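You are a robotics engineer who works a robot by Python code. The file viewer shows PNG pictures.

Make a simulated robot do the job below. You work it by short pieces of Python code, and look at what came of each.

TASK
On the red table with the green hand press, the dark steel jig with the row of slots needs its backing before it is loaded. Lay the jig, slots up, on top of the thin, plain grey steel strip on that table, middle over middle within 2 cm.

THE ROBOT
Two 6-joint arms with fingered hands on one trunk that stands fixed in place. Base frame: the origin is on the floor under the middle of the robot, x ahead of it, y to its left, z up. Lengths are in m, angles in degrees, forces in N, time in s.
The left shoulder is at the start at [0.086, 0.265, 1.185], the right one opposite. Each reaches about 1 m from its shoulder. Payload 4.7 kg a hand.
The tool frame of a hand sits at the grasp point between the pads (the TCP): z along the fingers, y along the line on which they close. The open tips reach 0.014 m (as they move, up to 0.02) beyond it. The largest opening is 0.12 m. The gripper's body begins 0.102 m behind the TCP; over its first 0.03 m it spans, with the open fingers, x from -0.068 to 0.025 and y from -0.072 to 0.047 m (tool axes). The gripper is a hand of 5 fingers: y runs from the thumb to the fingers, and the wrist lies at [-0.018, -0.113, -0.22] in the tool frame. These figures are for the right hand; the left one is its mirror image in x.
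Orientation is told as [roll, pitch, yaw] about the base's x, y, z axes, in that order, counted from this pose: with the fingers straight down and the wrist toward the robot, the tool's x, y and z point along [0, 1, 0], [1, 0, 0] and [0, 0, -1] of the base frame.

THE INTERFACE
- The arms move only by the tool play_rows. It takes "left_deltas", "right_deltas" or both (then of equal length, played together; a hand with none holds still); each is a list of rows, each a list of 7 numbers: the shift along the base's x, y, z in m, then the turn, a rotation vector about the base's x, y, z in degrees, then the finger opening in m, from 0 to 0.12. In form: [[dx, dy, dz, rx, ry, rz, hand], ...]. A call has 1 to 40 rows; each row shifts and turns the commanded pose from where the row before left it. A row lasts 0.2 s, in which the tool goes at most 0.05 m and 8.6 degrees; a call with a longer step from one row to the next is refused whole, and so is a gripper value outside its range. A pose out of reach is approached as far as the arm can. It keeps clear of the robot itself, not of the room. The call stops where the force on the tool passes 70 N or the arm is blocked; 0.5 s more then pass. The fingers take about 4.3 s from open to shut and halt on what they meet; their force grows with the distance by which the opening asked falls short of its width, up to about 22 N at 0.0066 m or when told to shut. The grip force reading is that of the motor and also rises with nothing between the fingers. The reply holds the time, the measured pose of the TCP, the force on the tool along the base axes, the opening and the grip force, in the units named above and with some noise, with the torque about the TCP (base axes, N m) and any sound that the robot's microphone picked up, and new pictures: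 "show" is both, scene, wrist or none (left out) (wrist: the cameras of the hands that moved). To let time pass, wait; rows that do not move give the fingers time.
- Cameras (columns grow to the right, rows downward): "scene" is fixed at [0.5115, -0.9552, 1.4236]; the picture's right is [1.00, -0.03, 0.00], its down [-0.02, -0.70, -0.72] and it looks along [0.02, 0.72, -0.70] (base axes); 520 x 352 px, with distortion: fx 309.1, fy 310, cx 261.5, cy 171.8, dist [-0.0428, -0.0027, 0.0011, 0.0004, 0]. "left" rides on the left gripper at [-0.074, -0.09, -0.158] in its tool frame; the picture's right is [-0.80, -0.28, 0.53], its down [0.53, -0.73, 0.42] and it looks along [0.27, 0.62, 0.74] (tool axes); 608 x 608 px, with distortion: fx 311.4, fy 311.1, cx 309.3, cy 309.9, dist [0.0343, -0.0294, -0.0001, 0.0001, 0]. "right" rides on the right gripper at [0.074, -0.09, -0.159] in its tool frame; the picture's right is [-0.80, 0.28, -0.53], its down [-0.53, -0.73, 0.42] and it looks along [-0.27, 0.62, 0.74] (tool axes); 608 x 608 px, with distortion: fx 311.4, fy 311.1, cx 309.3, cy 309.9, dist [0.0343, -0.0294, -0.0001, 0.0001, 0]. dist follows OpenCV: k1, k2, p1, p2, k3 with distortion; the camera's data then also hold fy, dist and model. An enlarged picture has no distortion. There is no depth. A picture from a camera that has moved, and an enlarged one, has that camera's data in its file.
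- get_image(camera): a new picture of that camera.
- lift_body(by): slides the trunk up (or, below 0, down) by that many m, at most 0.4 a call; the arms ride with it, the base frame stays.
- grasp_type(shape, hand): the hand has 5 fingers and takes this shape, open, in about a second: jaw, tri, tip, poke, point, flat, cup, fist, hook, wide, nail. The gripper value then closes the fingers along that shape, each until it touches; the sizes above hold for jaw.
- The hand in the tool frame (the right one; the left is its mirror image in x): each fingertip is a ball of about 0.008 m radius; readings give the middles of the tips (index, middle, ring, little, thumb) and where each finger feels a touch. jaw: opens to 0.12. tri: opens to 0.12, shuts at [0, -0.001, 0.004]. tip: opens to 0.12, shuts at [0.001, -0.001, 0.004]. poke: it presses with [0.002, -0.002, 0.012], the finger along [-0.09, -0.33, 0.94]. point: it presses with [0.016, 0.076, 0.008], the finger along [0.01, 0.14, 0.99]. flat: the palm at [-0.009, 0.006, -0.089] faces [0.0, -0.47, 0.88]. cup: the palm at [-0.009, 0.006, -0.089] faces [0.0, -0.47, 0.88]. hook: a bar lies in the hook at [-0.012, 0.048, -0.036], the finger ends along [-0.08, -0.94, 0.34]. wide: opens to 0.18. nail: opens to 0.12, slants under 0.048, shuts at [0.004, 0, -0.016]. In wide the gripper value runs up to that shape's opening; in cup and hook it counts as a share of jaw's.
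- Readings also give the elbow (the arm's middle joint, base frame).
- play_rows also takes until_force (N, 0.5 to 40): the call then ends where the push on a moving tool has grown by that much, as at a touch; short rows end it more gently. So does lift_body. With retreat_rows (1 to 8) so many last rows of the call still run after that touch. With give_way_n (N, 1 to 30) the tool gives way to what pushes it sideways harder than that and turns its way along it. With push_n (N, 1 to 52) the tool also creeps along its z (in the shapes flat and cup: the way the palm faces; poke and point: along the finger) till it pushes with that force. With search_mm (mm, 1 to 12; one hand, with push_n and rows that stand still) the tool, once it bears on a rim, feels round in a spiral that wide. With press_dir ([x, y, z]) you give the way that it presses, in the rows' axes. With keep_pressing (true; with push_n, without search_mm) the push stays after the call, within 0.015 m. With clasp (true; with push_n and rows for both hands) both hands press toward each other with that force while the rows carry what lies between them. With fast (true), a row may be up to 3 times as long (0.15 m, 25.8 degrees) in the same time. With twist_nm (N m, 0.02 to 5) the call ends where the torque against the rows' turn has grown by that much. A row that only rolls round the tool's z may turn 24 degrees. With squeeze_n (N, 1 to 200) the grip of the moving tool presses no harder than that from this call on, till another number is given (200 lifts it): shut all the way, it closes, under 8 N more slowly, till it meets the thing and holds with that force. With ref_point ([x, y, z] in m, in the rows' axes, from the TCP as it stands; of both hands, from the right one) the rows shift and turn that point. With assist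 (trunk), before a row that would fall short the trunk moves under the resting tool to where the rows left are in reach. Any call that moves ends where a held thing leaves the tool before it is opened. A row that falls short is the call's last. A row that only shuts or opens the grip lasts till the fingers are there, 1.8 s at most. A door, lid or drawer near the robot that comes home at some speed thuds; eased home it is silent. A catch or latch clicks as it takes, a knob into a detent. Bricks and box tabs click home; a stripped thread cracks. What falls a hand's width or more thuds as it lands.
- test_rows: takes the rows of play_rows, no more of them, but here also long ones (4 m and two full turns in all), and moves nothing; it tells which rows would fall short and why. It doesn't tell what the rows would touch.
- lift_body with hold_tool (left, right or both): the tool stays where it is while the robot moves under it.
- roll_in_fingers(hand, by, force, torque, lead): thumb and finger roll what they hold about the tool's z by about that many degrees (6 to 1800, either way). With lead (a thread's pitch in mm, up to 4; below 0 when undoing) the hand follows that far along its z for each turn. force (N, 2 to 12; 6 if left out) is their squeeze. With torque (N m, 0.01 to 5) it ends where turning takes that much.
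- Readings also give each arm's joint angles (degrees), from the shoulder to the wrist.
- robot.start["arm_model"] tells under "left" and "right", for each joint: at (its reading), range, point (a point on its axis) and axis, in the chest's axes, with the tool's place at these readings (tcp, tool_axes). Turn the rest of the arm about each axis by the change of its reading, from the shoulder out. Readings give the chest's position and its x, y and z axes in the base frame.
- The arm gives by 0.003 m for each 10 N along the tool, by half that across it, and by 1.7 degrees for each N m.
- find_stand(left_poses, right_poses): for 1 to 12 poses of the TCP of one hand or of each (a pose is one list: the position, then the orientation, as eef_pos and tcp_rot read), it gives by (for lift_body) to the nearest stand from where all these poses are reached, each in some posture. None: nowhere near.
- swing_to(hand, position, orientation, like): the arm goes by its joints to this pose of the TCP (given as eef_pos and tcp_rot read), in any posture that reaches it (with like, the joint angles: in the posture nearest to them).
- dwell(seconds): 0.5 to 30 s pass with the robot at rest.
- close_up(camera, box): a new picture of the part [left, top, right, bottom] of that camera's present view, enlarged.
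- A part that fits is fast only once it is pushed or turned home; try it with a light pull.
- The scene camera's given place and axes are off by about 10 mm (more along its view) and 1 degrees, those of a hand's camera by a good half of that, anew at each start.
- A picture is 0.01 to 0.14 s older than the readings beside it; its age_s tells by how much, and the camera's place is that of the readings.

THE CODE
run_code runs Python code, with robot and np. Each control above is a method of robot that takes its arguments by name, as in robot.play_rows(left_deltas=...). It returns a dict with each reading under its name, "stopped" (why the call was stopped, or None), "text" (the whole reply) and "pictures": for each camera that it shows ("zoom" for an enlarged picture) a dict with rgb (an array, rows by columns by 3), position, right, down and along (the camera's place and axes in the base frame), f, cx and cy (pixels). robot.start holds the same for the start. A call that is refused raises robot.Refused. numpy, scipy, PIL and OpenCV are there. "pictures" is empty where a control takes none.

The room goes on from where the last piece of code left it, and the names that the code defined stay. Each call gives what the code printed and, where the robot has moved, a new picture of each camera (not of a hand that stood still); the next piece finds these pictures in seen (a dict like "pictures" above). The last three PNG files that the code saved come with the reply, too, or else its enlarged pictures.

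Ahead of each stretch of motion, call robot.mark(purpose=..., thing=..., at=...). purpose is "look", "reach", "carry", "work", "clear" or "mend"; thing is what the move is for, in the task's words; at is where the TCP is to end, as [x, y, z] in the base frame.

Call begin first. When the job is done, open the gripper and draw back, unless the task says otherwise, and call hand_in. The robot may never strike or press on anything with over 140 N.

Request:
begin()

```text
The code runs in /workdir/runs/start0.
t: 0.0
left_eef_pos: [0.7292, 0.2652, 0.9557]
left_tcp_rot: [0.0, 0.1, 0.0]
left_force: [0.5, -0.5, -0.3]
left_ft_torque: [0.02, 0.0, 0.03]
left_grip_width: 0.1195
left_grasp_force: 0.0
left_shape: jaw
left_fingertips: [[-0.0067, 0.0679, 0.0037], [0.0116, 0.0678, 0.0056], [0.0323, 0.0693, 0.0002], [0.051, 0.0668, -0.0214], [-0.0004, -0.069, 0.0027]]
left_joint angles: [45.7, 19.6, 0.0, 102.9, 17.1, -109.4, 16.1]
left_elbow: [0.4149, 0.3632, 0.9289]
right_eef_pos: [0.4622, -0.5245, 0.907]
right_tcp_rot: [0.0, 0.1, 0.0]
right_force: [-0.2, 0.3, -0.9]
right_ft_torque: [-0.04, 0.0, 0.0]
right_grip_width: 0.1197
right_grasp_force: 0.1
right_shape: jaw
right_fingertips: [[0.0068, 0.0679, 0.0038], [-0.0128, 0.0681, 0.0046], [-0.0334, 0.0691, 0.0006], [-0.0516, 0.0664, -0.0227], [-0.0002, -0.0692, 0.0039]]
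right_joint angles: [-18.0, 99.0, 0.0, 128.4, 56.1, -43.0, 52.4]
right_elbow: [0.0759, -0.6911, 1.2397]
trunk travel left (down, up): [-0.655, 0.285]
chest position: [0.0045, -0.0016, 1.178]
chest axes: [[1.0, 0.0, -0.0035], [0.0, 1.0, 0.0014], [0.0035, -0.0014, 1.0]]
at 0 s; pictures: scene, right, left
```

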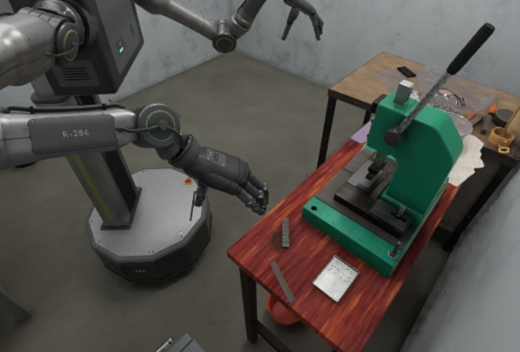

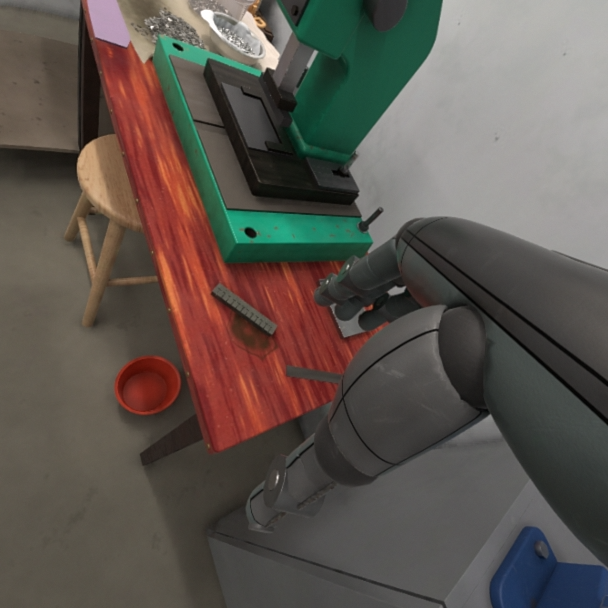

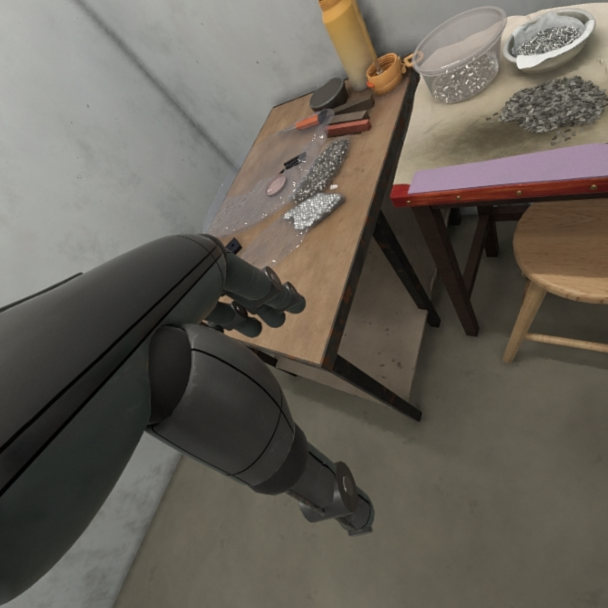

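```python
from PIL import Image
print(robot.start.keys())
for k,v in robot.start['pictures'].items():
    print(k,{a:b for a,b in v.items() if a!='rgb'})
z1=robot.close_up(camera='scene',box=[250,205,330,315])
z2=robot.close_up(camera='right',box=[195,265,355,405])
for z in (z1,z2):
    p=z['pictures']['zoom']; print({a:b for a,b in p.items() if a!='rgb'}, p['rgb'].shape)
print(z1['text'])
```

```text
dict_keys(['stopped', 'text', 't', 'left_eef_pos', 'left_tcp_rot', 'left_force', 'left_ft_torque', 'left_grip_width', 'left_grasp_force', 'left_shape', 'left_fingertips', 'left_joint angles', 'left_elbow', 'right_eef_pos', 'right_tcp_rot', 'right_force', 'right_ft_torque', 'right_grip_width', 'right_grasp_force', 'right_shape', 'right_fingertips', 'right_joint angles', 'right_elbow', 'trunk travel left (down, up)', 'chest position', 'chest axes', 'pictures', 'arm_model'])
scene {'position': array([ 0.5115, -0.9552,  1.4236]), 'right': array([ 0.9995, -0.0331,  0.    ]), 'down': array([-0.0231, -0.6982, -0.7156]), 'along': array([ 0.0237,  0.7152, -0.6985]), 'f': 309.1, 'cx': 261.5, 'cy': 171.8, 'fy': 310.0, 'dist': array([-0.0428, -0.0027,  0.0011,  0.0004,  0.    ]), 'model': 'radial', 'age_s': 0.025}
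right {'position': array([ 0.372 , -0.4507,  1.0653]), 'right': array([ 0.2809, -0.8048,  0.5229]), 'down': array([-0.733 , -0.5316, -0.4244]), 'along': array([ 0.6195, -0.264 , -0.7392]), 'f': 311.4, 'cx': 309.3, 'cy': 309.9, 'fy': 311.1, 'dist': array([ 0.0343, -0.0294, -0.0001,  0.0001,  0.    ]), 'model': 'radial', 'age_s': 0.038}
left {'position': array([0.6389, 0.1914, 1.1125]), 'right': array([-0.2796, -0.8029, -0.5263]), 'down': array([-0.7338,  0.5323, -0.4222]), 'along': array([ 0.6191,  0.2681, -0.7381]), 'f': 311.4, 'cx': 309.3, 'cy': 309.9, 'fy': 311.1, 'dist': array([ 0.0343, -0.0294, -0.0001,  0.0001,  0.    ]), 'model': 'radial', 'age_s': 0.027}
{'position': array([ 0.5115, -0.9552,  1.4236]), 'right': array([ 0.9995, -0.0331,  0.    ]), 'down': array([-0.0231, -0.6982, -0.7156]), 'along': array([ 0.0237,  0.7152, -0.6985]), 'f': 982.1, 'cx': 168.5, 'cy': -105.1, 'age_s': 0.025} (353, 520, 3)
{'position': array([ 0.372 , -0.4507,  1.0653]), 'right': array([ 0.2809, -0.8048,  0.5229]), 'down': array([-0.733 , -0.5316, -0.4244]), 'along': array([ 0.6195, -0.264 , -0.7392]), 'f': 1186.7, 'cx': 433.8, 'cy': 208.6, 'age_s': 0.038} (608, 608, 3)
3.18 times; it has an f, cx and cy of its own
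at 0 s; pictures: 002_zoom.png, 003_zoom.png
```

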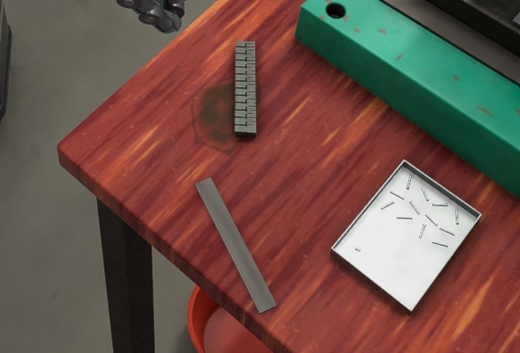

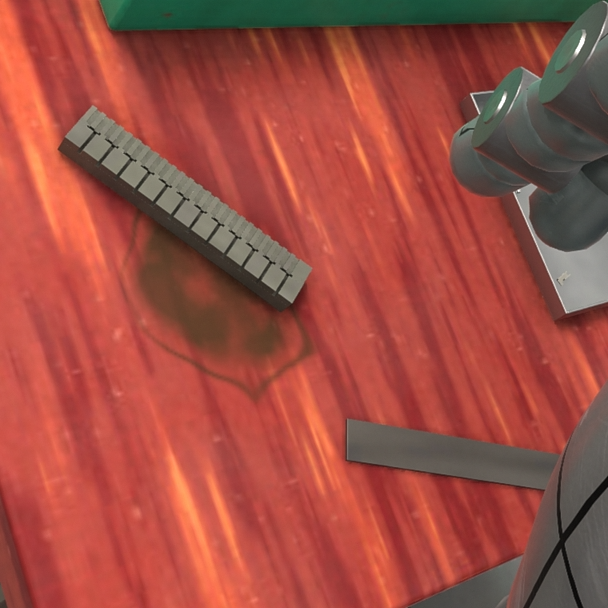

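```python
def zoom(cam,box,name=None,scale=1):
    p=robot.close_up(camera=cam,box=box)['pictures']['zoom']
    if name:
        im=Image.fromarray(p['rgb'])
        if scale!=1: im=im.resize((im.width*scale,im.height*scale),Image.BICUBIC)
        im.save(name)
    print(p['f'],p['cx'],p['cy'],p['rgb'].shape)
    return p
sj=zoom('scene',[245,205,331,263],'sj.png',2)
ss=zoom('scene',[240,253,326,311],'ss.png',2)
rj=zoom('right',[195,260,296,361],'rj.png',2)
```

```text
1860.2 99.4 -198.2 (353, 520, 3)
1849.9 130.0 -485.4 (353, 520, 3)
1873.9 686.4 300.4 (608, 608, 3)
at 0 s; pictures: sj.png, ss.png, rj.png
```

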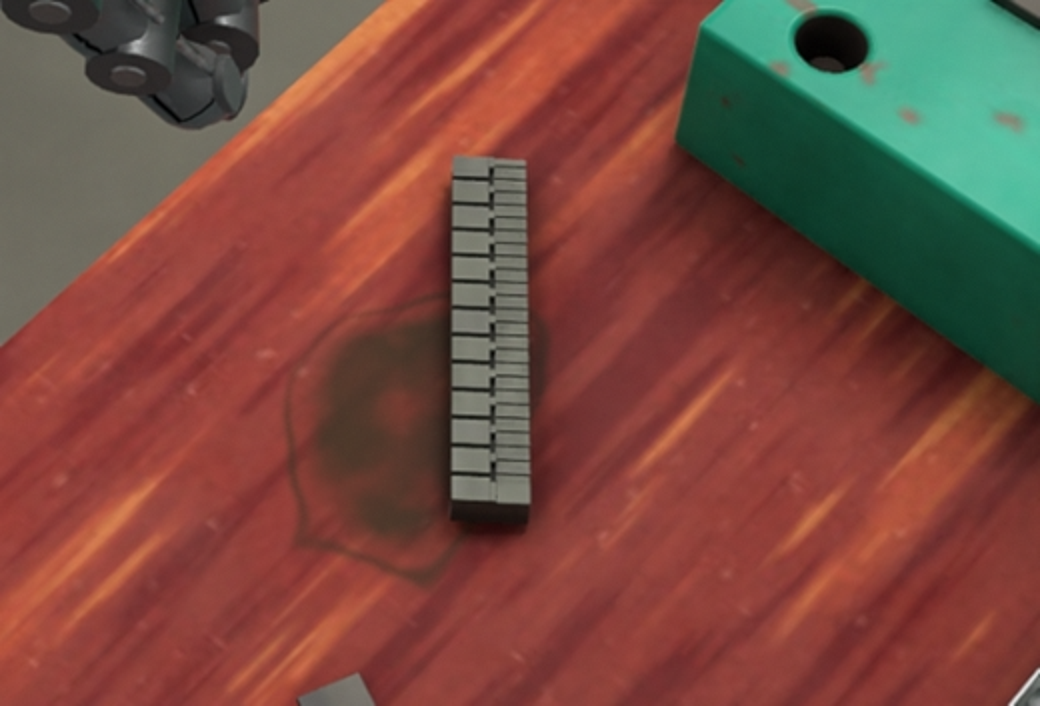

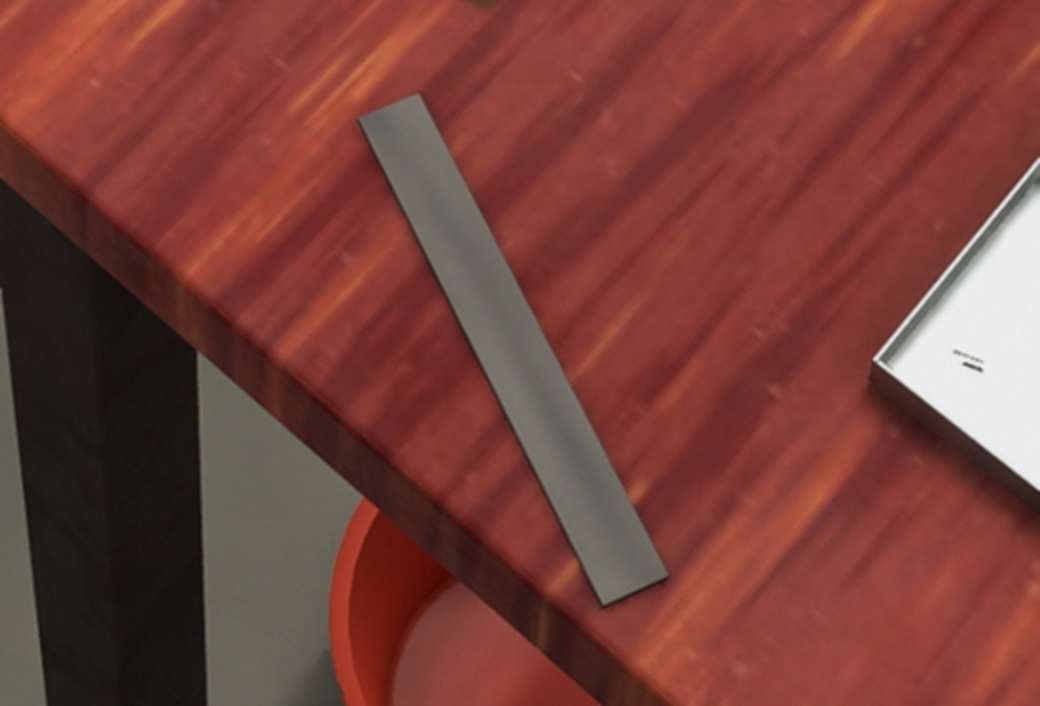

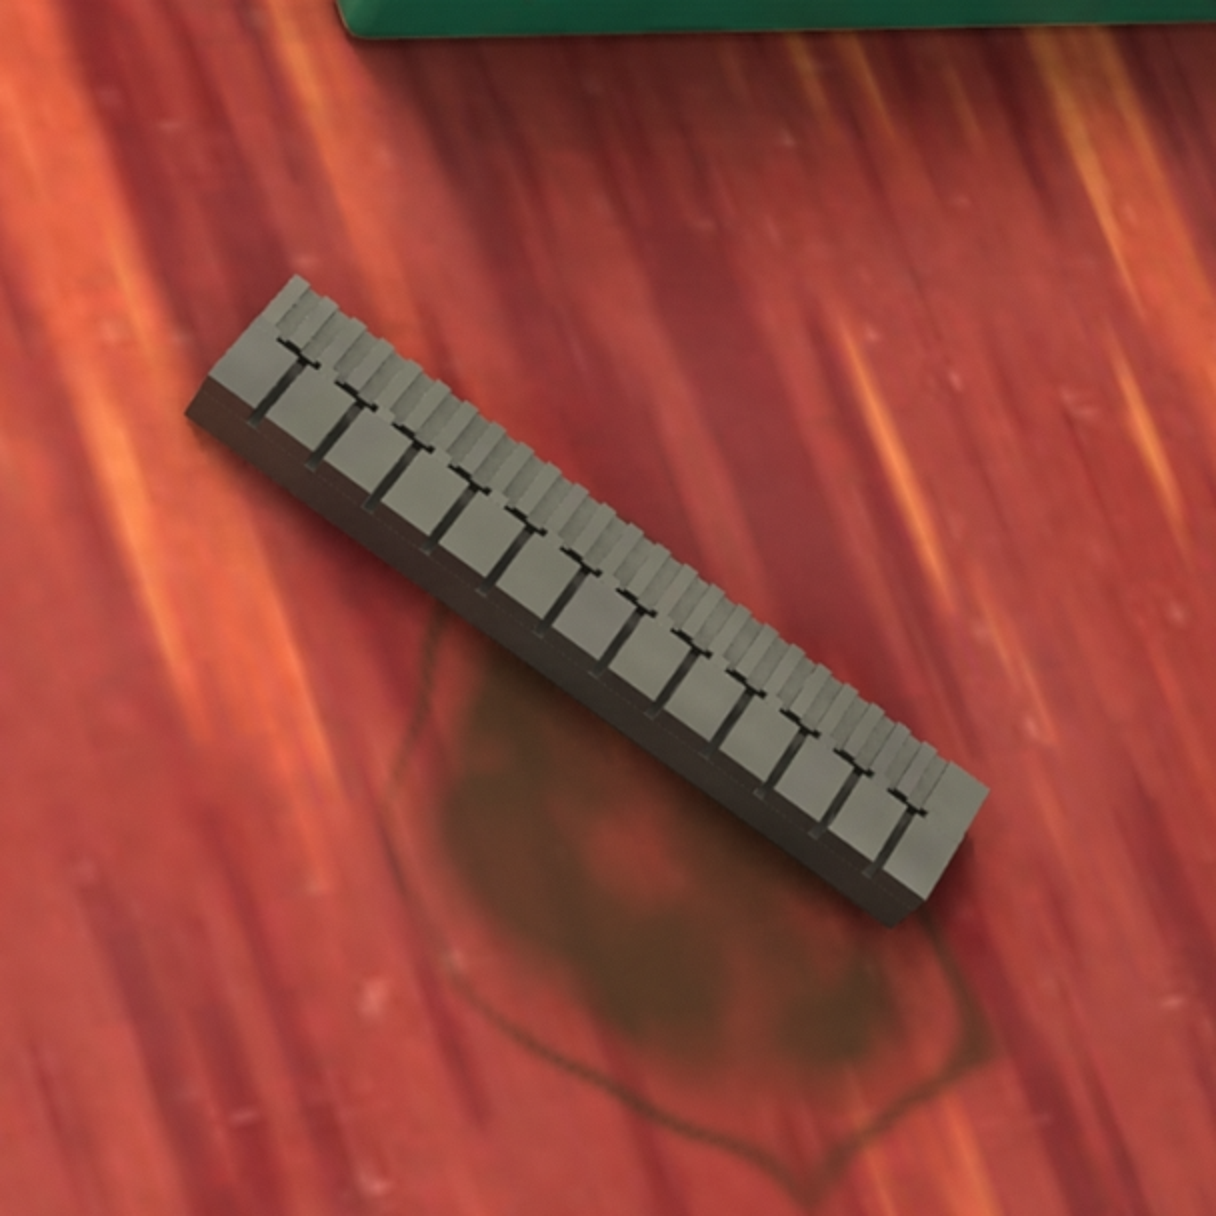

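```python
def ray(p,u,v,s=1):
    u=(u+0.5)/s-0.5; v=(v+0.5)/s-0.5
    d=p['along']+p['right']*(u-p['cx'])/p['f']+p['down']*(v-p['cy'])/p['f']
    return np.array(p['position']),d/np.linalg.norm(d)
def tri(*rs):
    A=np.zeros((3,3));b=np.zeros(3)
    for o,d in rs:
        M=np.eye(3)-np.outer(d,d);A+=M;b+=M@o
    x=np.linalg.solve(A,b)
    return x,[np.linalg.norm(np.cross(x-o,d)) for o,d in rs]
def onz(r,z):
    o,d=r; return o+d*(z-o[2])/d[2]
np.set_printoptions(precision=4,suppress=True)
r0=z2['pictures']['zoom']; s0=z1['pictures']['zoom']
pairs={'j_far_l':(ray(sj,453,156,2),ray(rj,209,374,2)),
'j_far_r':(ray(sj,526,159,2),ray(rj,297,274,2)),
'j_near_l':(ray(sj,451,500,2),ray(rj,924,897,2)),
'j_near_r':(ray(sj,531,503,2),ray(rj,990,791,2)),
'j_near_l_bot':(ray(sj,451,520,2),ray(rj,889,929,2)),
's_far_l':(ray(ss,359,119,2),ray(r0,346,460)),
's_far_r':(ray(ss,419,94,2),ray(r0,346,419)),
'press_corner':(ray(sj,677,142,2),ray(rj,352,37,2)),
'tray':(ray(ss,875,361,2),ray(r0,566,313)),
}
P={}
for k,v in pairs.items():
    P[k],e=tri(*v); print(k,P[k],np.array(e))
rs_=zoom('right',[260,325,361,426],'rs.png',2)
```

```text
j_far_l [ 0.5847 -0.443   0.7451] [0.0018 0.0018]
j_far_r [ 0.601  -0.4444  0.7448] [0.0021 0.0021]
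j_near_l [ 0.5771 -0.5308  0.7434] [0.0016 0.0016]
j_near_r [ 0.5934 -0.5324  0.7431] [0.0022 0.0022]
j_near_l_bot [ 0.5772 -0.5307  0.7351] [0.002 0.002]
s_far_l [ 0.5428 -0.5709  0.7347] [0.0019 0.0019]
s_far_r [ 0.5555 -0.5657  0.7349] [0.0019 0.0019]
press_corner [ 0.637  -0.4351  0.7368] [0.0024 0.0024]
tray [ 0.6386 -0.6301  0.7422] [0.0026 0.0026]
1875.6 296.9 -90.1 (608, 608, 3)
at 0 s; pictures: rs.png
```

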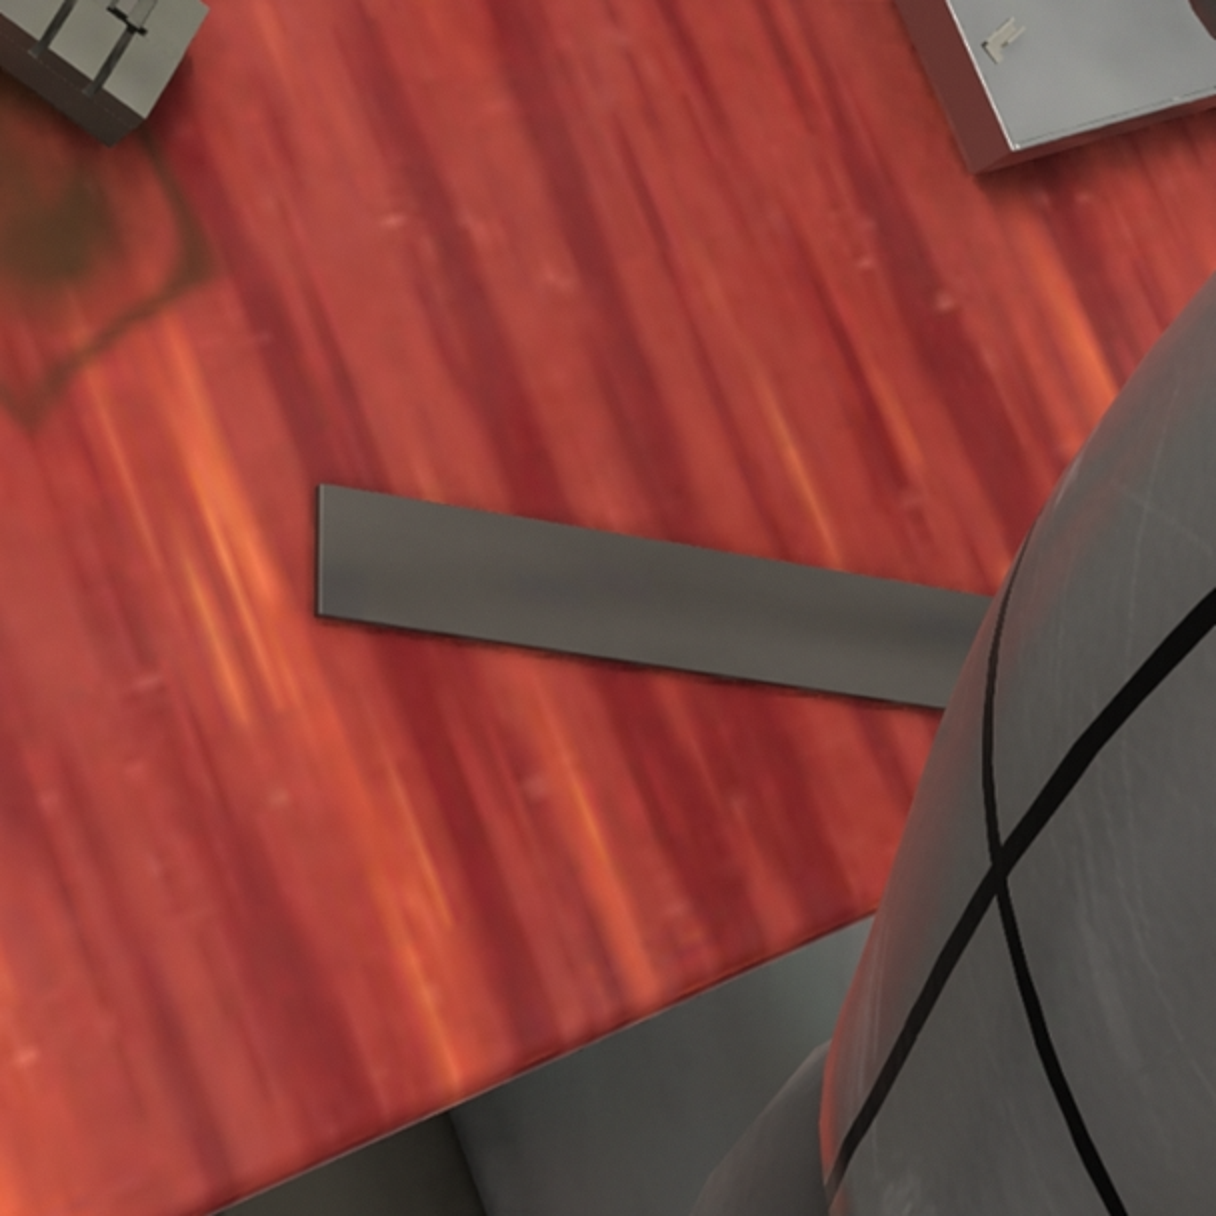

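```python
zt=0.735
def height(p,top,bot,s):
    b=onz(ray(p,*bot,s),zt)
    x,e=tri(ray(p,*top,s),(b,np.array([0,0,1.])))
    return x[2]-zt,e[0]
print(height(rj,(209,374),(185,413),2),height(rj,(924,897),(889,929),2),height(sj,(451,500),(451,520),2),height(sj,(531,503),(528,524),2))
def rect(pts):
    pts=np.array(pts); c=pts.mean(0); a=(pts[0]+pts[1]-pts[2]-pts[3])/2
    w=(pts[1]+pts[3]-pts[0]-pts[2])/2
    return c,np.linalg.norm(a),np.linalg.norm(w),np.degrees(np.arctan2(-a[0],a[1]))
print('jig right',rect([onz(ray(rj,*q,2),zt+0.0095) for q in [(209,374),(297,274),(924,897),(990,791)]]))
print('jig scene',rect([onz(ray(sj,*q,2),zt+0.0095) for q in [(453,156),(526,159),(451,500),(531,503)]]))
print('strip scene',rect([onz(ray(ss,*q,2),zt) for q in [(359,119),(419,94),(603,603),(668,575)]]))
print('strip right',[onz(ray(rs_,*q,2),zt) for q in [(318,614),(320,485),(944,706),(990,598)]])
print(robot.test_rows(right_deltas=[[0.127,0.037,-0.11,0,0,-5,0.035],[0,0,-0.047,0,0,0,0.035],[0,0,0.04,0,0,0,0.035],[-0.02,-0.13,0,0,0,27,0.035],[0,0,-0.04,0,0,0,0.035],[-0.04,0,0.12,0,0,0,0.035]])['text'])
```

```text
(np.float64(0.008255386762348382), np.float64(1.4875612892662849e-05)) (np.float64(0.008713936028536429), np.float64(9.944331080922885e-05)) (np.float64(0.00766130577800983), np.float64(0.0001814395394569367)) (np.float64(0.008152467740809688), np.float64(6.33332545039069e-05))
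jig right (array([ 0.5868, -0.4884,  0.7445]), np.float64(0.08763214455771416), np.float64(0.01563642435082122), np.float64(-5.631494778070564))
jig scene (array([ 0.5905, -0.4863,  0.7445]), np.float64(0.0896754513155007), np.float64(0.0166340775894122), np.float64(-4.890723753772667))
strip scene (array([ 0.5708, -0.6175,  0.735 ]), np.float64(0.10812883696283017), np.float64(0.013599078593889749), np.float64(21.776253794713092))
strip right [array([ 0.5409, -0.5715,  0.735 ]), array([ 0.5537, -0.5667,  0.735 ]), array([ 0.5694, -0.6448,  0.735 ]), array([ 0.5847, -0.6471,  0.735 ])]
every row is in reach
right fingertips at the last pose, as now bent (base frame): [[0.587, -0.585, 0.868], [0.594, -0.603, 0.867], [0.603, -0.621, 0.872], [0.608, -0.639, 0.894], [0.462, -0.643, 0.869]]
at 0 s; pictures: scene
```

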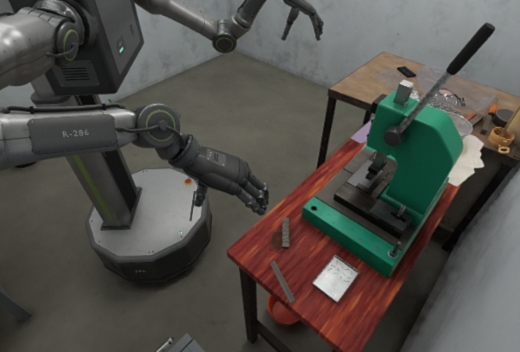

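```python
from scipy.spatial.transform import Rotation as Rot
R0=np.array([[0,1,0],[1,0,0],[0,0,-1.]]).T
def Rtool(rpy): return Rot.from_euler('xyz',rpy,degrees=True).as_matrix()@R0
def tips(r):
    return np.array(r['right_eef_pos'])+np.array(r['right_fingertips'])@Rtool(r['right_tcp_rot']).T
def rows_to(r,pos,rpy,n,g0,g1,ctrl=None):
    p0=np.array(r['right_eef_pos']);p1=np.array(pos)
    rv=(Rot.from_euler('xyz',rpy,degrees=True)*Rot.from_euler('xyz',r['right_tcp_rot'],degrees=True).inv()).as_rotvec(degrees=True)
    t=np.linspace(0,1,n+1); s=t*t*(3-2*t)
    pts=[p0]+[np.array(c) for c in (ctrl or [])]+[p1]
    from math import comb
    m=len(pts)-1
    path=sum(comb(m,i)*((1-s)**(m-i)*s**i)[:,None]*pts[i] for i in range(m+1))
    return [[*map(float,path[i+1]-path[i]),*map(float,rv*(s[i+1]-s[i])),float(g0+(g1-g0)*t[i+1])] for i in range(n)]
def show(r):
    print('\n'.join(l for l in r['text'].split('\n') if not l.startswith('left'))); print('stopped',r['stopped']); print(tips(r))
hover=[0.588,-0.487,0.795]
robot.mark(purpose='reach',thing='dark steel jig',at=hover)
r=robot.grasp_type(shape='tri',hand='right')
print(r['right_fingertips'])
r=robot.play_rows(right_deltas=rows_to(r,hover,[0,0,-5.3],15,0.115,0.032,ctrl=[[0.57,-0.49,0.89]]),show='both')
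show(r)
```

```text
[[0.0106, 0.0683, 0.0041], [-0.0113, 0.0679, 0.0056], [-0.03, -0.0086, -0.0636], [-0.0429, -0.0112, -0.0661], [-0.0003, -0.0683, 0.002]]
t: 5.2
right_eef_pos: [0.5854, -0.4867, 0.7982]
right_tcp_rot: [0.2, -0.4, -4.9]
right_force: [-0.6, 0.6, 0.5]
right_ft_torque: [0.01, -0.03, -0.01]
right_grip_width: 0.0303
right_grasp_force: 0.0
right_shape: tri
right_fingertips: [[0.0102, 0.025, 0.0057], [-0.0109, 0.0253, 0.0037], [-0.0294, -0.0085, -0.0665], [-0.0431, -0.01, -0.0737], [-0.0001, -0.0249, 0.0041]]
right_joint angles: [10.3, 47.9, 0.0, 112.5, 37.7, -80.0, 24.3]
right_elbow: [0.1714, -0.5812, 0.903]
right joints allow a turn about the tool's z of: [50.0, -110.0]
trunk travel left (down, up): [-0.655, 0.285]
chest position: [0.005, -0.0011, 1.178]
chest axes: [[1.0, 0.0, -0.004], [0.0, 1.0, 0.0011], [0.004, -0.0011, 1.0]]
stopped None
[[ 0.6112 -0.4787  0.7927]
 [ 0.6097 -0.4997  0.7946]
 [ 0.5739 -0.5155  0.8645]
 [ 0.5712 -0.529   0.8717]
 [ 0.5606 -0.4847  0.7939]]
at 5 s; pictures: scene, right
```

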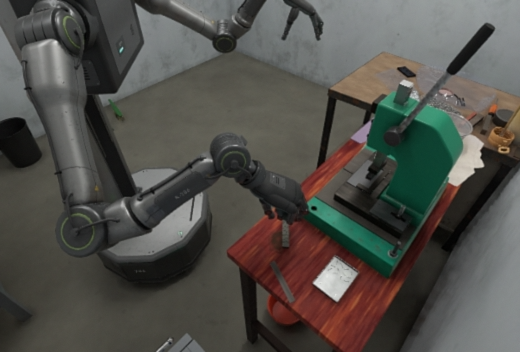

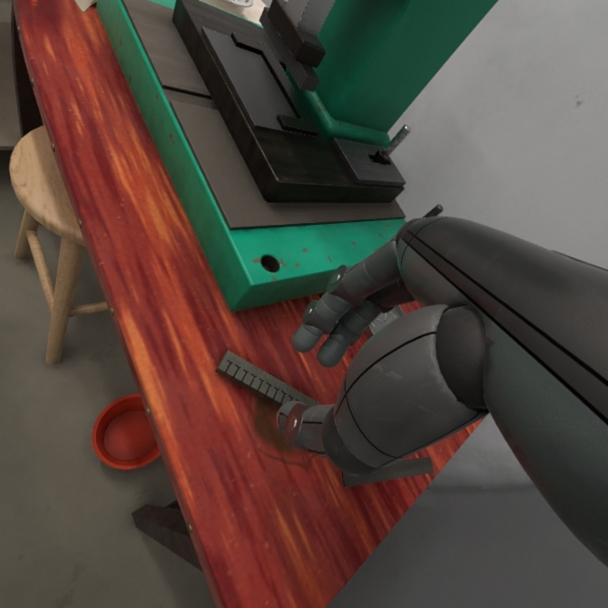

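```python
h1=zoom('right',[205,305,365,465],'h1.png',2)
h2=zoom('right',[335,415,440,520],'h2.png',2)
sh=zoom('scene',[240,195,326,253],'sh.png',2)
print({a:b for a,b in h1.items() if a!='rgb'})
print({a:b for a,b in r['pictures']['right'].items() if a!='rgb'})
def proj(p,x,s=1):
    d=np.array(x)-p['position']; z=d@p['along']
    return (np.array([p['cx']+p['f']*(d@p['right'])/z,p['cy']+p['f']*(d@p['down'])/z])+0.5)*s-0.5
for k in P: print(k,proj(h1,P[k],2),proj(h2,P[k],2))
for t_ in tips(r)[[0,1,4]]: print(proj(h1,t_,2),proj(sh,t_,2))
```

```text
1186.7 396.0 19.3 (608, 608, 3)
1815.5 -148.6 -608.1 (608, 608, 3)
1862.0 129.9 -138.0 (353, 520, 3)
{'position': array([ 0.5016, -0.406 ,  0.9547]), 'right': array([ 0.2052, -0.8262,  0.5247]), 'down': array([-0.7748, -0.4647, -0.4285]), 'along': array([ 0.5978, -0.3187, -0.7355]), 'f': 1186.7, 'cx': 396.0, 'cy': 19.3, 'age_s': 0.033}
{'position': array([ 0.5016, -0.406 ,  0.9547]), 'right': array([ 0.2052, -0.8262,  0.5247]), 'down': array([-0.7748, -0.4647, -0.4285]), 'along': array([ 0.5978, -0.3187, -0.7355]), 'f': 311.4, 'cx': 309.3, 'cy': 309.9, 'fy': 311.1, 'dist': array([ 0.0343, -0.0294, -0.0001,  0.0001,  0.    ]), 'model': 'radial', 'age_s': 0.033}
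j_far_l [106.5618 508.6012] [-1346.0982  -497.423 ]
j_far_r [183.4613 362.9848] [-1228.4517  -720.1974]
j_near_l [868.765  927.9181] [-180.0242  144.0785]
j_near_r [908.4326 779.7185] [-119.3379  -82.648 ]
j_near_l_bot [824.4929 939.1777] [-247.7549  161.3044]
s_far_l [1083.0495 1419.0302] [147.8037 895.4177]
s_far_r [1061.1161 1267.5119] [114.2484 663.6139]
press_corner [200.4072  57.6681] [-1202.5267 -1187.2932]
tray [1572.8025  722.0326] [ 897.0635 -170.9001]
[764.2553 247.4229] [658.8795 277.6779]
[967.2174 356.4486] [663.4407 354.3361]
[696.0337 832.7606] [420.8152 303.7038]
at 5 s; pictures: h1.png, h2.png, sh.png
```

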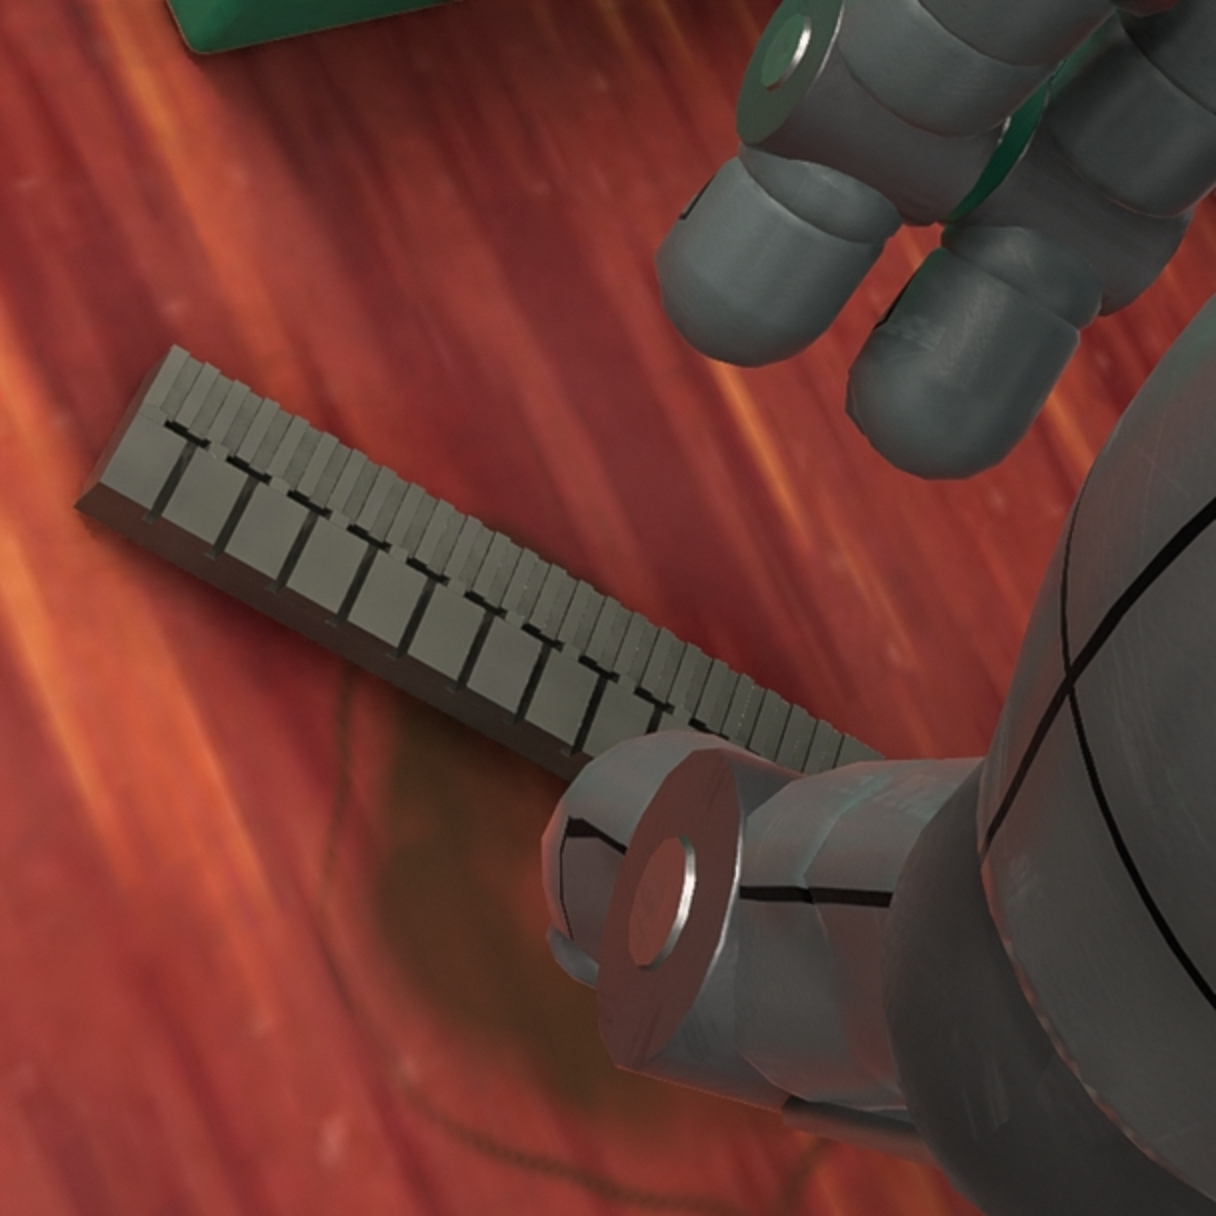

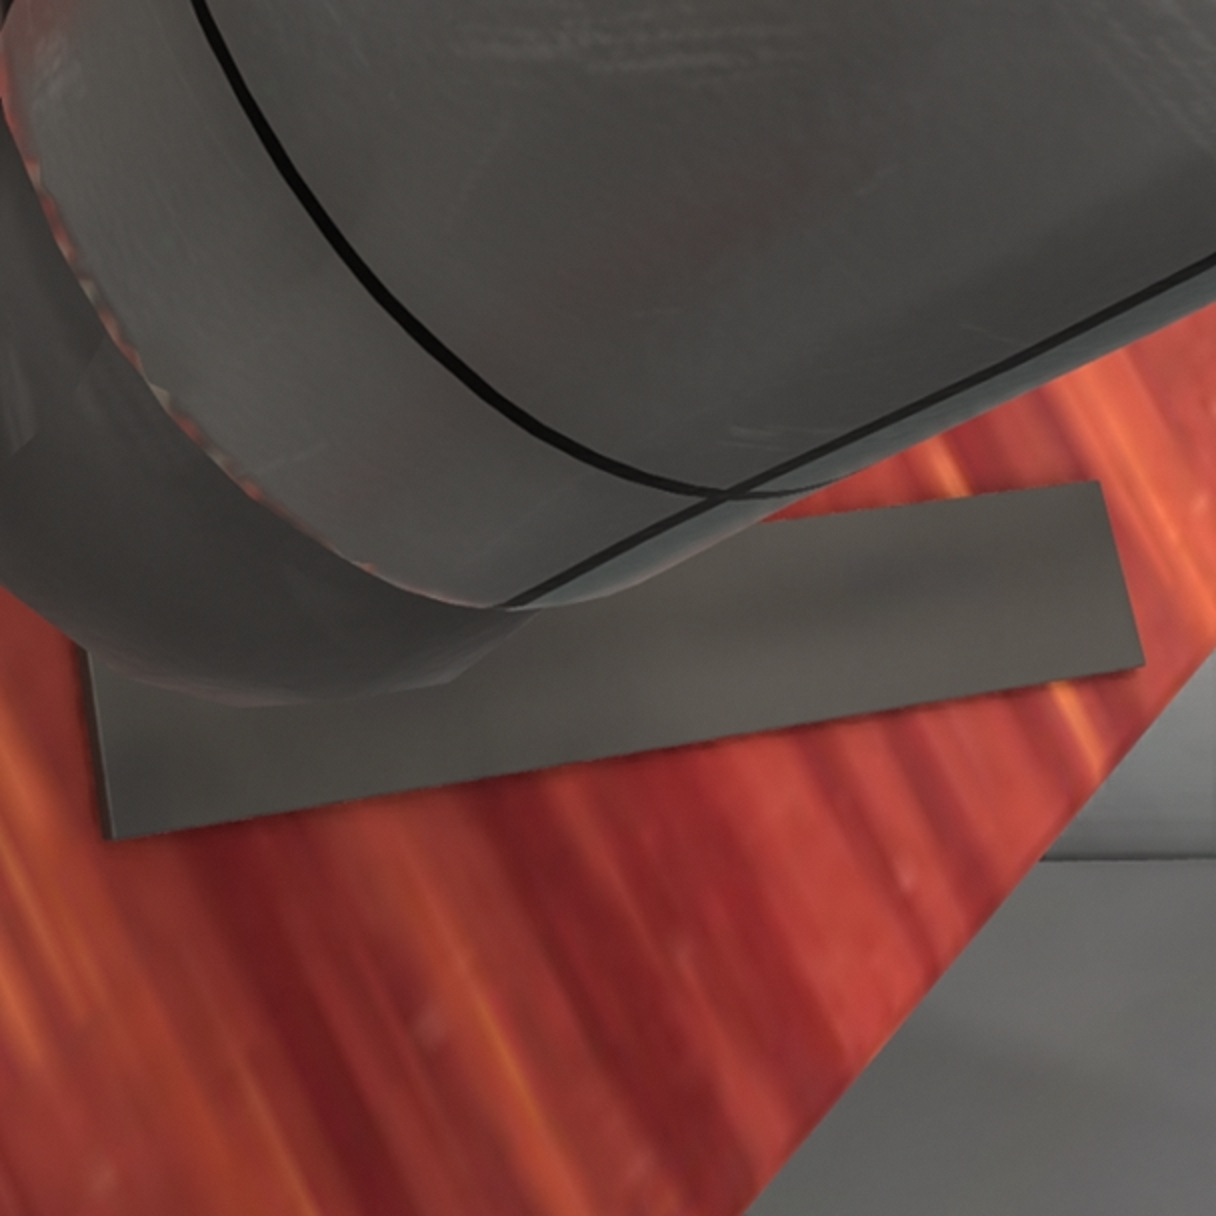

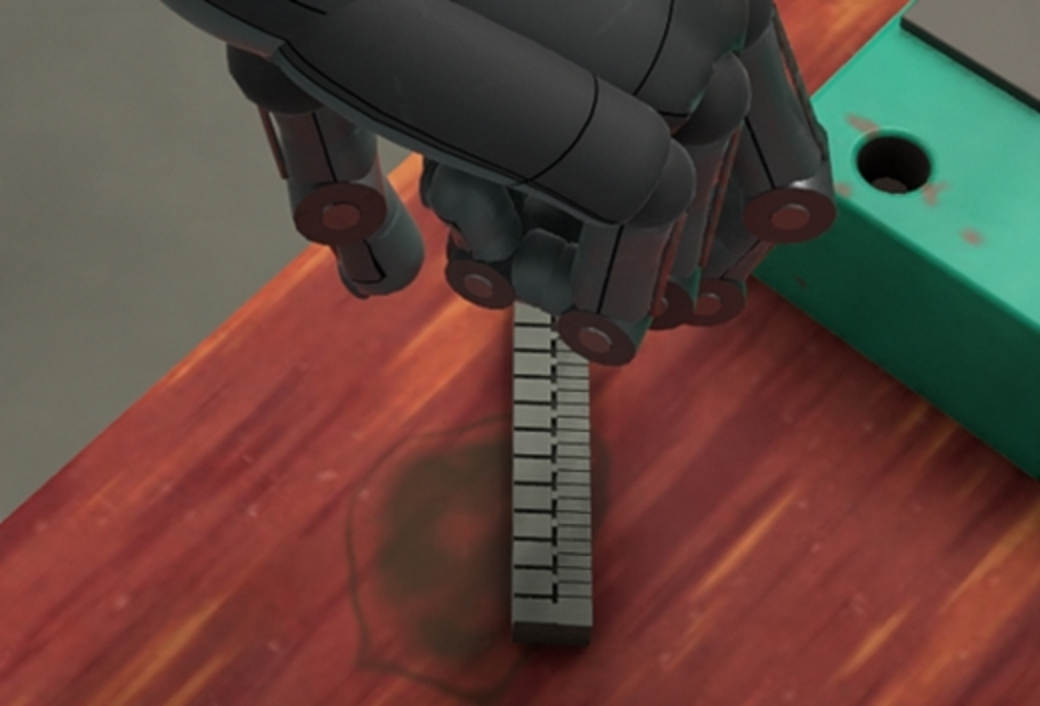

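```python
from scipy.optimize import least_squares
def cproj(p,x,dc,s):
    Rc=np.array([p['right'],p['down'],p['along']])
    q=Rc@(np.array(x)-p['position'])-dc[:3]
    q=Rot.from_rotvec(dc[3:]).as_matrix().T@q
    return (np.array([p['cx']+p['f']*q[0]/q[2],p['cy']+p['f']*q[1]/q[2]])+0.5)*s-0.5
def cray(p,u,v,dc,s=2):
    Rc=np.array([p['right'],p['down'],p['along']])
    u=(u+0.5)/s-0.5; v=(v+0.5)/s-0.5
    d=Rc.T@Rot.from_rotvec(dc[3:]).as_matrix()@np.array([(u-p['cx'])/p['f'],(v-p['cy'])/p['f'],1])
    return p['position']+Rc.T@dc[:3],d/np.linalg.norm(d)
def corner(c,yaw,L,W,a,b,z):
    ax=np.array([-np.sin(yaw),np.cos(yaw)]);w=np.array([np.cos(yaw),np.sin(yaw)])
    return np.array([*(c+a*L/2*ax+b*W/2*w),z])
def model(x):
    zt=x[12]; J=x[13:19]; S=x[19:24]
    M={}
    for nm,a,b in [('fl',1,-1),('fr',1,1),('nl',-1,-1),('nr',-1,1)]:
        M['j'+nm]=corner(J[:2],J[2],J[3],J[4],a,b,zt+J[5])
        M['j'+nm+'b']=corner(J[:2],J[2],J[3],J[4],a,b,zt)
        M['s'+nm]=corner(S[:2],S[2],S[3],S[4],a,b,zt+0.001)
    M['pc']=np.array([x[24],x[25],zt+0.001]); M['tray']=x[26:29]
    return M
T1=tips(r)
obs=[(sj,0,'jfl',453,156),(sj,0,'jfr',526,159),(sj,0,'jnl',451,500),(sj,0,'jnr',531,503),(sj,0,'jnlb',451,520),(sj,0,'jnrb',528,524),
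(ss,0,'sfl',359,119),(ss,0,'sfr',419,94),(ss,0,'snl',603,603),(ss,0,'snr',668,575),(ss,0,'tray',875,361),
(rj,1,'jfl',209,374),(rj,1,'jfr',297,274),(rj,1,'jnl',924,897),(rj,1,'jnr',990,791),(rj,1,'jnlb',889,929),(rj,1,'jflb',185,413),(rj,1,'pc',352,37),
(rs_,1,'sfl',320,614),(rs_,1,'sfr',322,485),(rs_,1,'tray',1012,151),
(h1,1,'jfl',100,482),(h1,1,'jfr',175,344),(h1,1,'jflb',75,507),(h1,1,'pc',195,53),
(h2,1,'sfl',114,838),(h2,1,'snl',1144,663),(h2,1,'snr',1100,480)]
tobs=[(h1,1,T1[0],748,277,8),(h1,1,T1[1],940,388,8),(sh,0,T1[4],383,256,6)]
def res(x):
    M=model(x); dc=[x[:6],x[6:12]]; o=[]
    for p,c,k,u,v in obs: o+=list((cproj(p,M[k],dc[c],2)-[u,v])/(2 if c==0 else 3))
    for p,c,X,u,v,sg in tobs: o+=list((cproj(p,X,dc[c],2)-[u,v])/sg)
    o+=list(x[:3]/0.008)+list(x[3:6]/0.012)+list(x[6:9]/0.004)+list(x[9:12]/0.007)
    return np.array(o+extra(x))
extra=lambda x:[]
x0=np.array([0]*12+[0.735,0.588,-0.488,-0.09,0.088,0.016,0.008,0.57,-0.618,0.38,0.108,0.014,0.637,-0.435,0.6386,-0.63,0.742])
def fit(x0):
    f=least_squares(res,x0,x_scale=0.01); x=f.x; sd=np.sqrt(np.diag(np.linalg.inv(f.jac.T@f.jac)))
    print('cost',f.cost,'max',np.abs(f.fun).max()); print('scene',x[:3],np.degrees(x[3:6]),'hand',x[6:9],np.degrees(x[9:12]))
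    print('zt',x[12],sd[12]);print('jig',x[13:19],np.degrees(x[15]),sd[13:19]);print('strip',x[19:24],np.degrees(x[21]),sd[19:24]);print('tray',x[26:29])
    return x
X=fit(x0)
```

```text
cost 7.883067506864149 max 1.7067503990344666
scene [ 0.0015  0.0028 -0.0137] [-0.2997  0.5656  0.7843] hand [ 0.0016 -0.0025  0.0016] [-0.0224  0.0982  0.216 ]
zt 0.7234007787965644 0.0012854086726923777
jig [ 0.5995 -0.491  -0.1024  0.0913  0.0166  0.0085] -5.869507969612667 [0.0008 0.0007 0.0053 0.0003 0.0002 0.0004]
strip [ 0.5768 -0.6259  0.3644  0.1109  0.014 ] 20.877519575247664 [0.001  0.0009 0.0041 0.0006 0.0002]
tray [ 0.6482 -0.6384  0.7317]
at 5 s; pictures: none, as the robot has not moved
```

```python
cmd=np.array(hover)
tgt=np.array([0.5995,-0.491,0.758])
robot.mark(purpose='reach',thing='dark steel jig',at=[0.5995,-0.491,0.737])
fake={'right_eef_pos':cmd,'right_tcp_rot':[0,0,-5.3]}
r2=robot.play_rows(right_deltas=rows_to(fake,tgt,[0,0,-5.8],6,0.032,0.032,ctrl=[[0.598,-0.4905,0.778]]),show='both')
show(r2)
h3=zoom('right',[225,305,385,465],'h3.png',2)
h4=zoom('right',[340,410,500,570],'h4.png',2)
sh2=zoom('scene',[240,195,326,253],'sh2.png',2)
M=model(X)
for k in M: print(k,cproj(h3,M[k],X[6:12],2),cproj(h4,M[k],X[6:12],2))
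for t_ in tips(r2)[[0,1,4]]: print(cproj(h3,t_,X[6:12],2),cproj(sh2,t_,X[:6],2))
```

```text
t: 6.8
right_eef_pos: [0.5964, -0.4895, 0.7607]
right_tcp_rot: [0.3, 0.0, -5.6]
right_force: [0.0, 0.6, 0.1]
right_ft_torque: [0.04, -0.02, -0.02]
right_grip_width: 0.0303
right_grasp_force: 0.0
right_shape: tri
right_fingertips: [[0.0102, 0.025, 0.0057], [-0.0109, 0.0253, 0.0037], [-0.0294, -0.0085, -0.0665], [-0.0431, -0.01, -0.0737], [-0.0001, -0.0249, 0.0041]]
right_joint angles: [10.0, 43.9, 0.0, 107.3, 34.6, -76.6, 20.5]
right_elbow: [0.171, -0.559, 0.8812]
right joints allow a turn about the tool's z of: [70.0, -110.0]
trunk travel left (down, up): [-0.655, 0.285]
chest position: [0.0053, -0.0022, 1.1792]
chest axes: [[1.0, 0.0, -0.0041], [0.0, 1.0, 0.001], [0.0041, -0.001, 1.0]]
stopped None
[[ 0.6223 -0.4818  0.7551]
 [ 0.6205 -0.5028  0.7569]
 [ 0.585  -0.5183  0.827 ]
 [ 0.5822 -0.5318  0.8342]
 [ 0.5716 -0.4871  0.7566]]
1185.4 320.2 19.7 (608, 608, 3)
1180.7 -114.1 -376.3 (608, 608, 3)
1862.0 129.9 -138.0 (353, 520, 3)
jfl [-12.1638 453.4141] [-879.5648 -341.7484]
jflb [-43.8876 483.3952] [-911.1397 -311.8399]
sfl [1106.0408 1488.9277] [234.101  689.4611]
jfr [ 74.0578 293.47  ] [-793.6615 -500.9678]
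jfrb [ 41.3427 326.6966] [-826.225  -467.8326]
sfr [1076.5159 1316.6859] [204.7225 518.0024]
jnl [851.6874 932.4322] [-19.1657 135.3846]
jnlb [799.3844 946.0027] [-71.2286 148.9438]
snl [1820.2262 1328.8121] [945.3252 530.2264]
jnr [890.1174 767.4298] [ 19.1319 -28.8643]
jnrb [839.0897 784.7728] [-31.6627 -11.5534]
snr [1781.0056 1195.05  ] [906.2964 397.0753]
pc [ 87.9907 -37.2355] [-779.7304 -830.1849]
tray [1596.5792  706.8785] [722.7111 -88.945 ]
[571.5468 275.0634] [655.5163 343.851 ]
[776.3427 383.9439] [660.2047 418.5689]
[497.6355 866.8955] [429.2065 369.608 ]
at 7 s; pictures: scene, right, h3.png, h4.png, sh2.png
```

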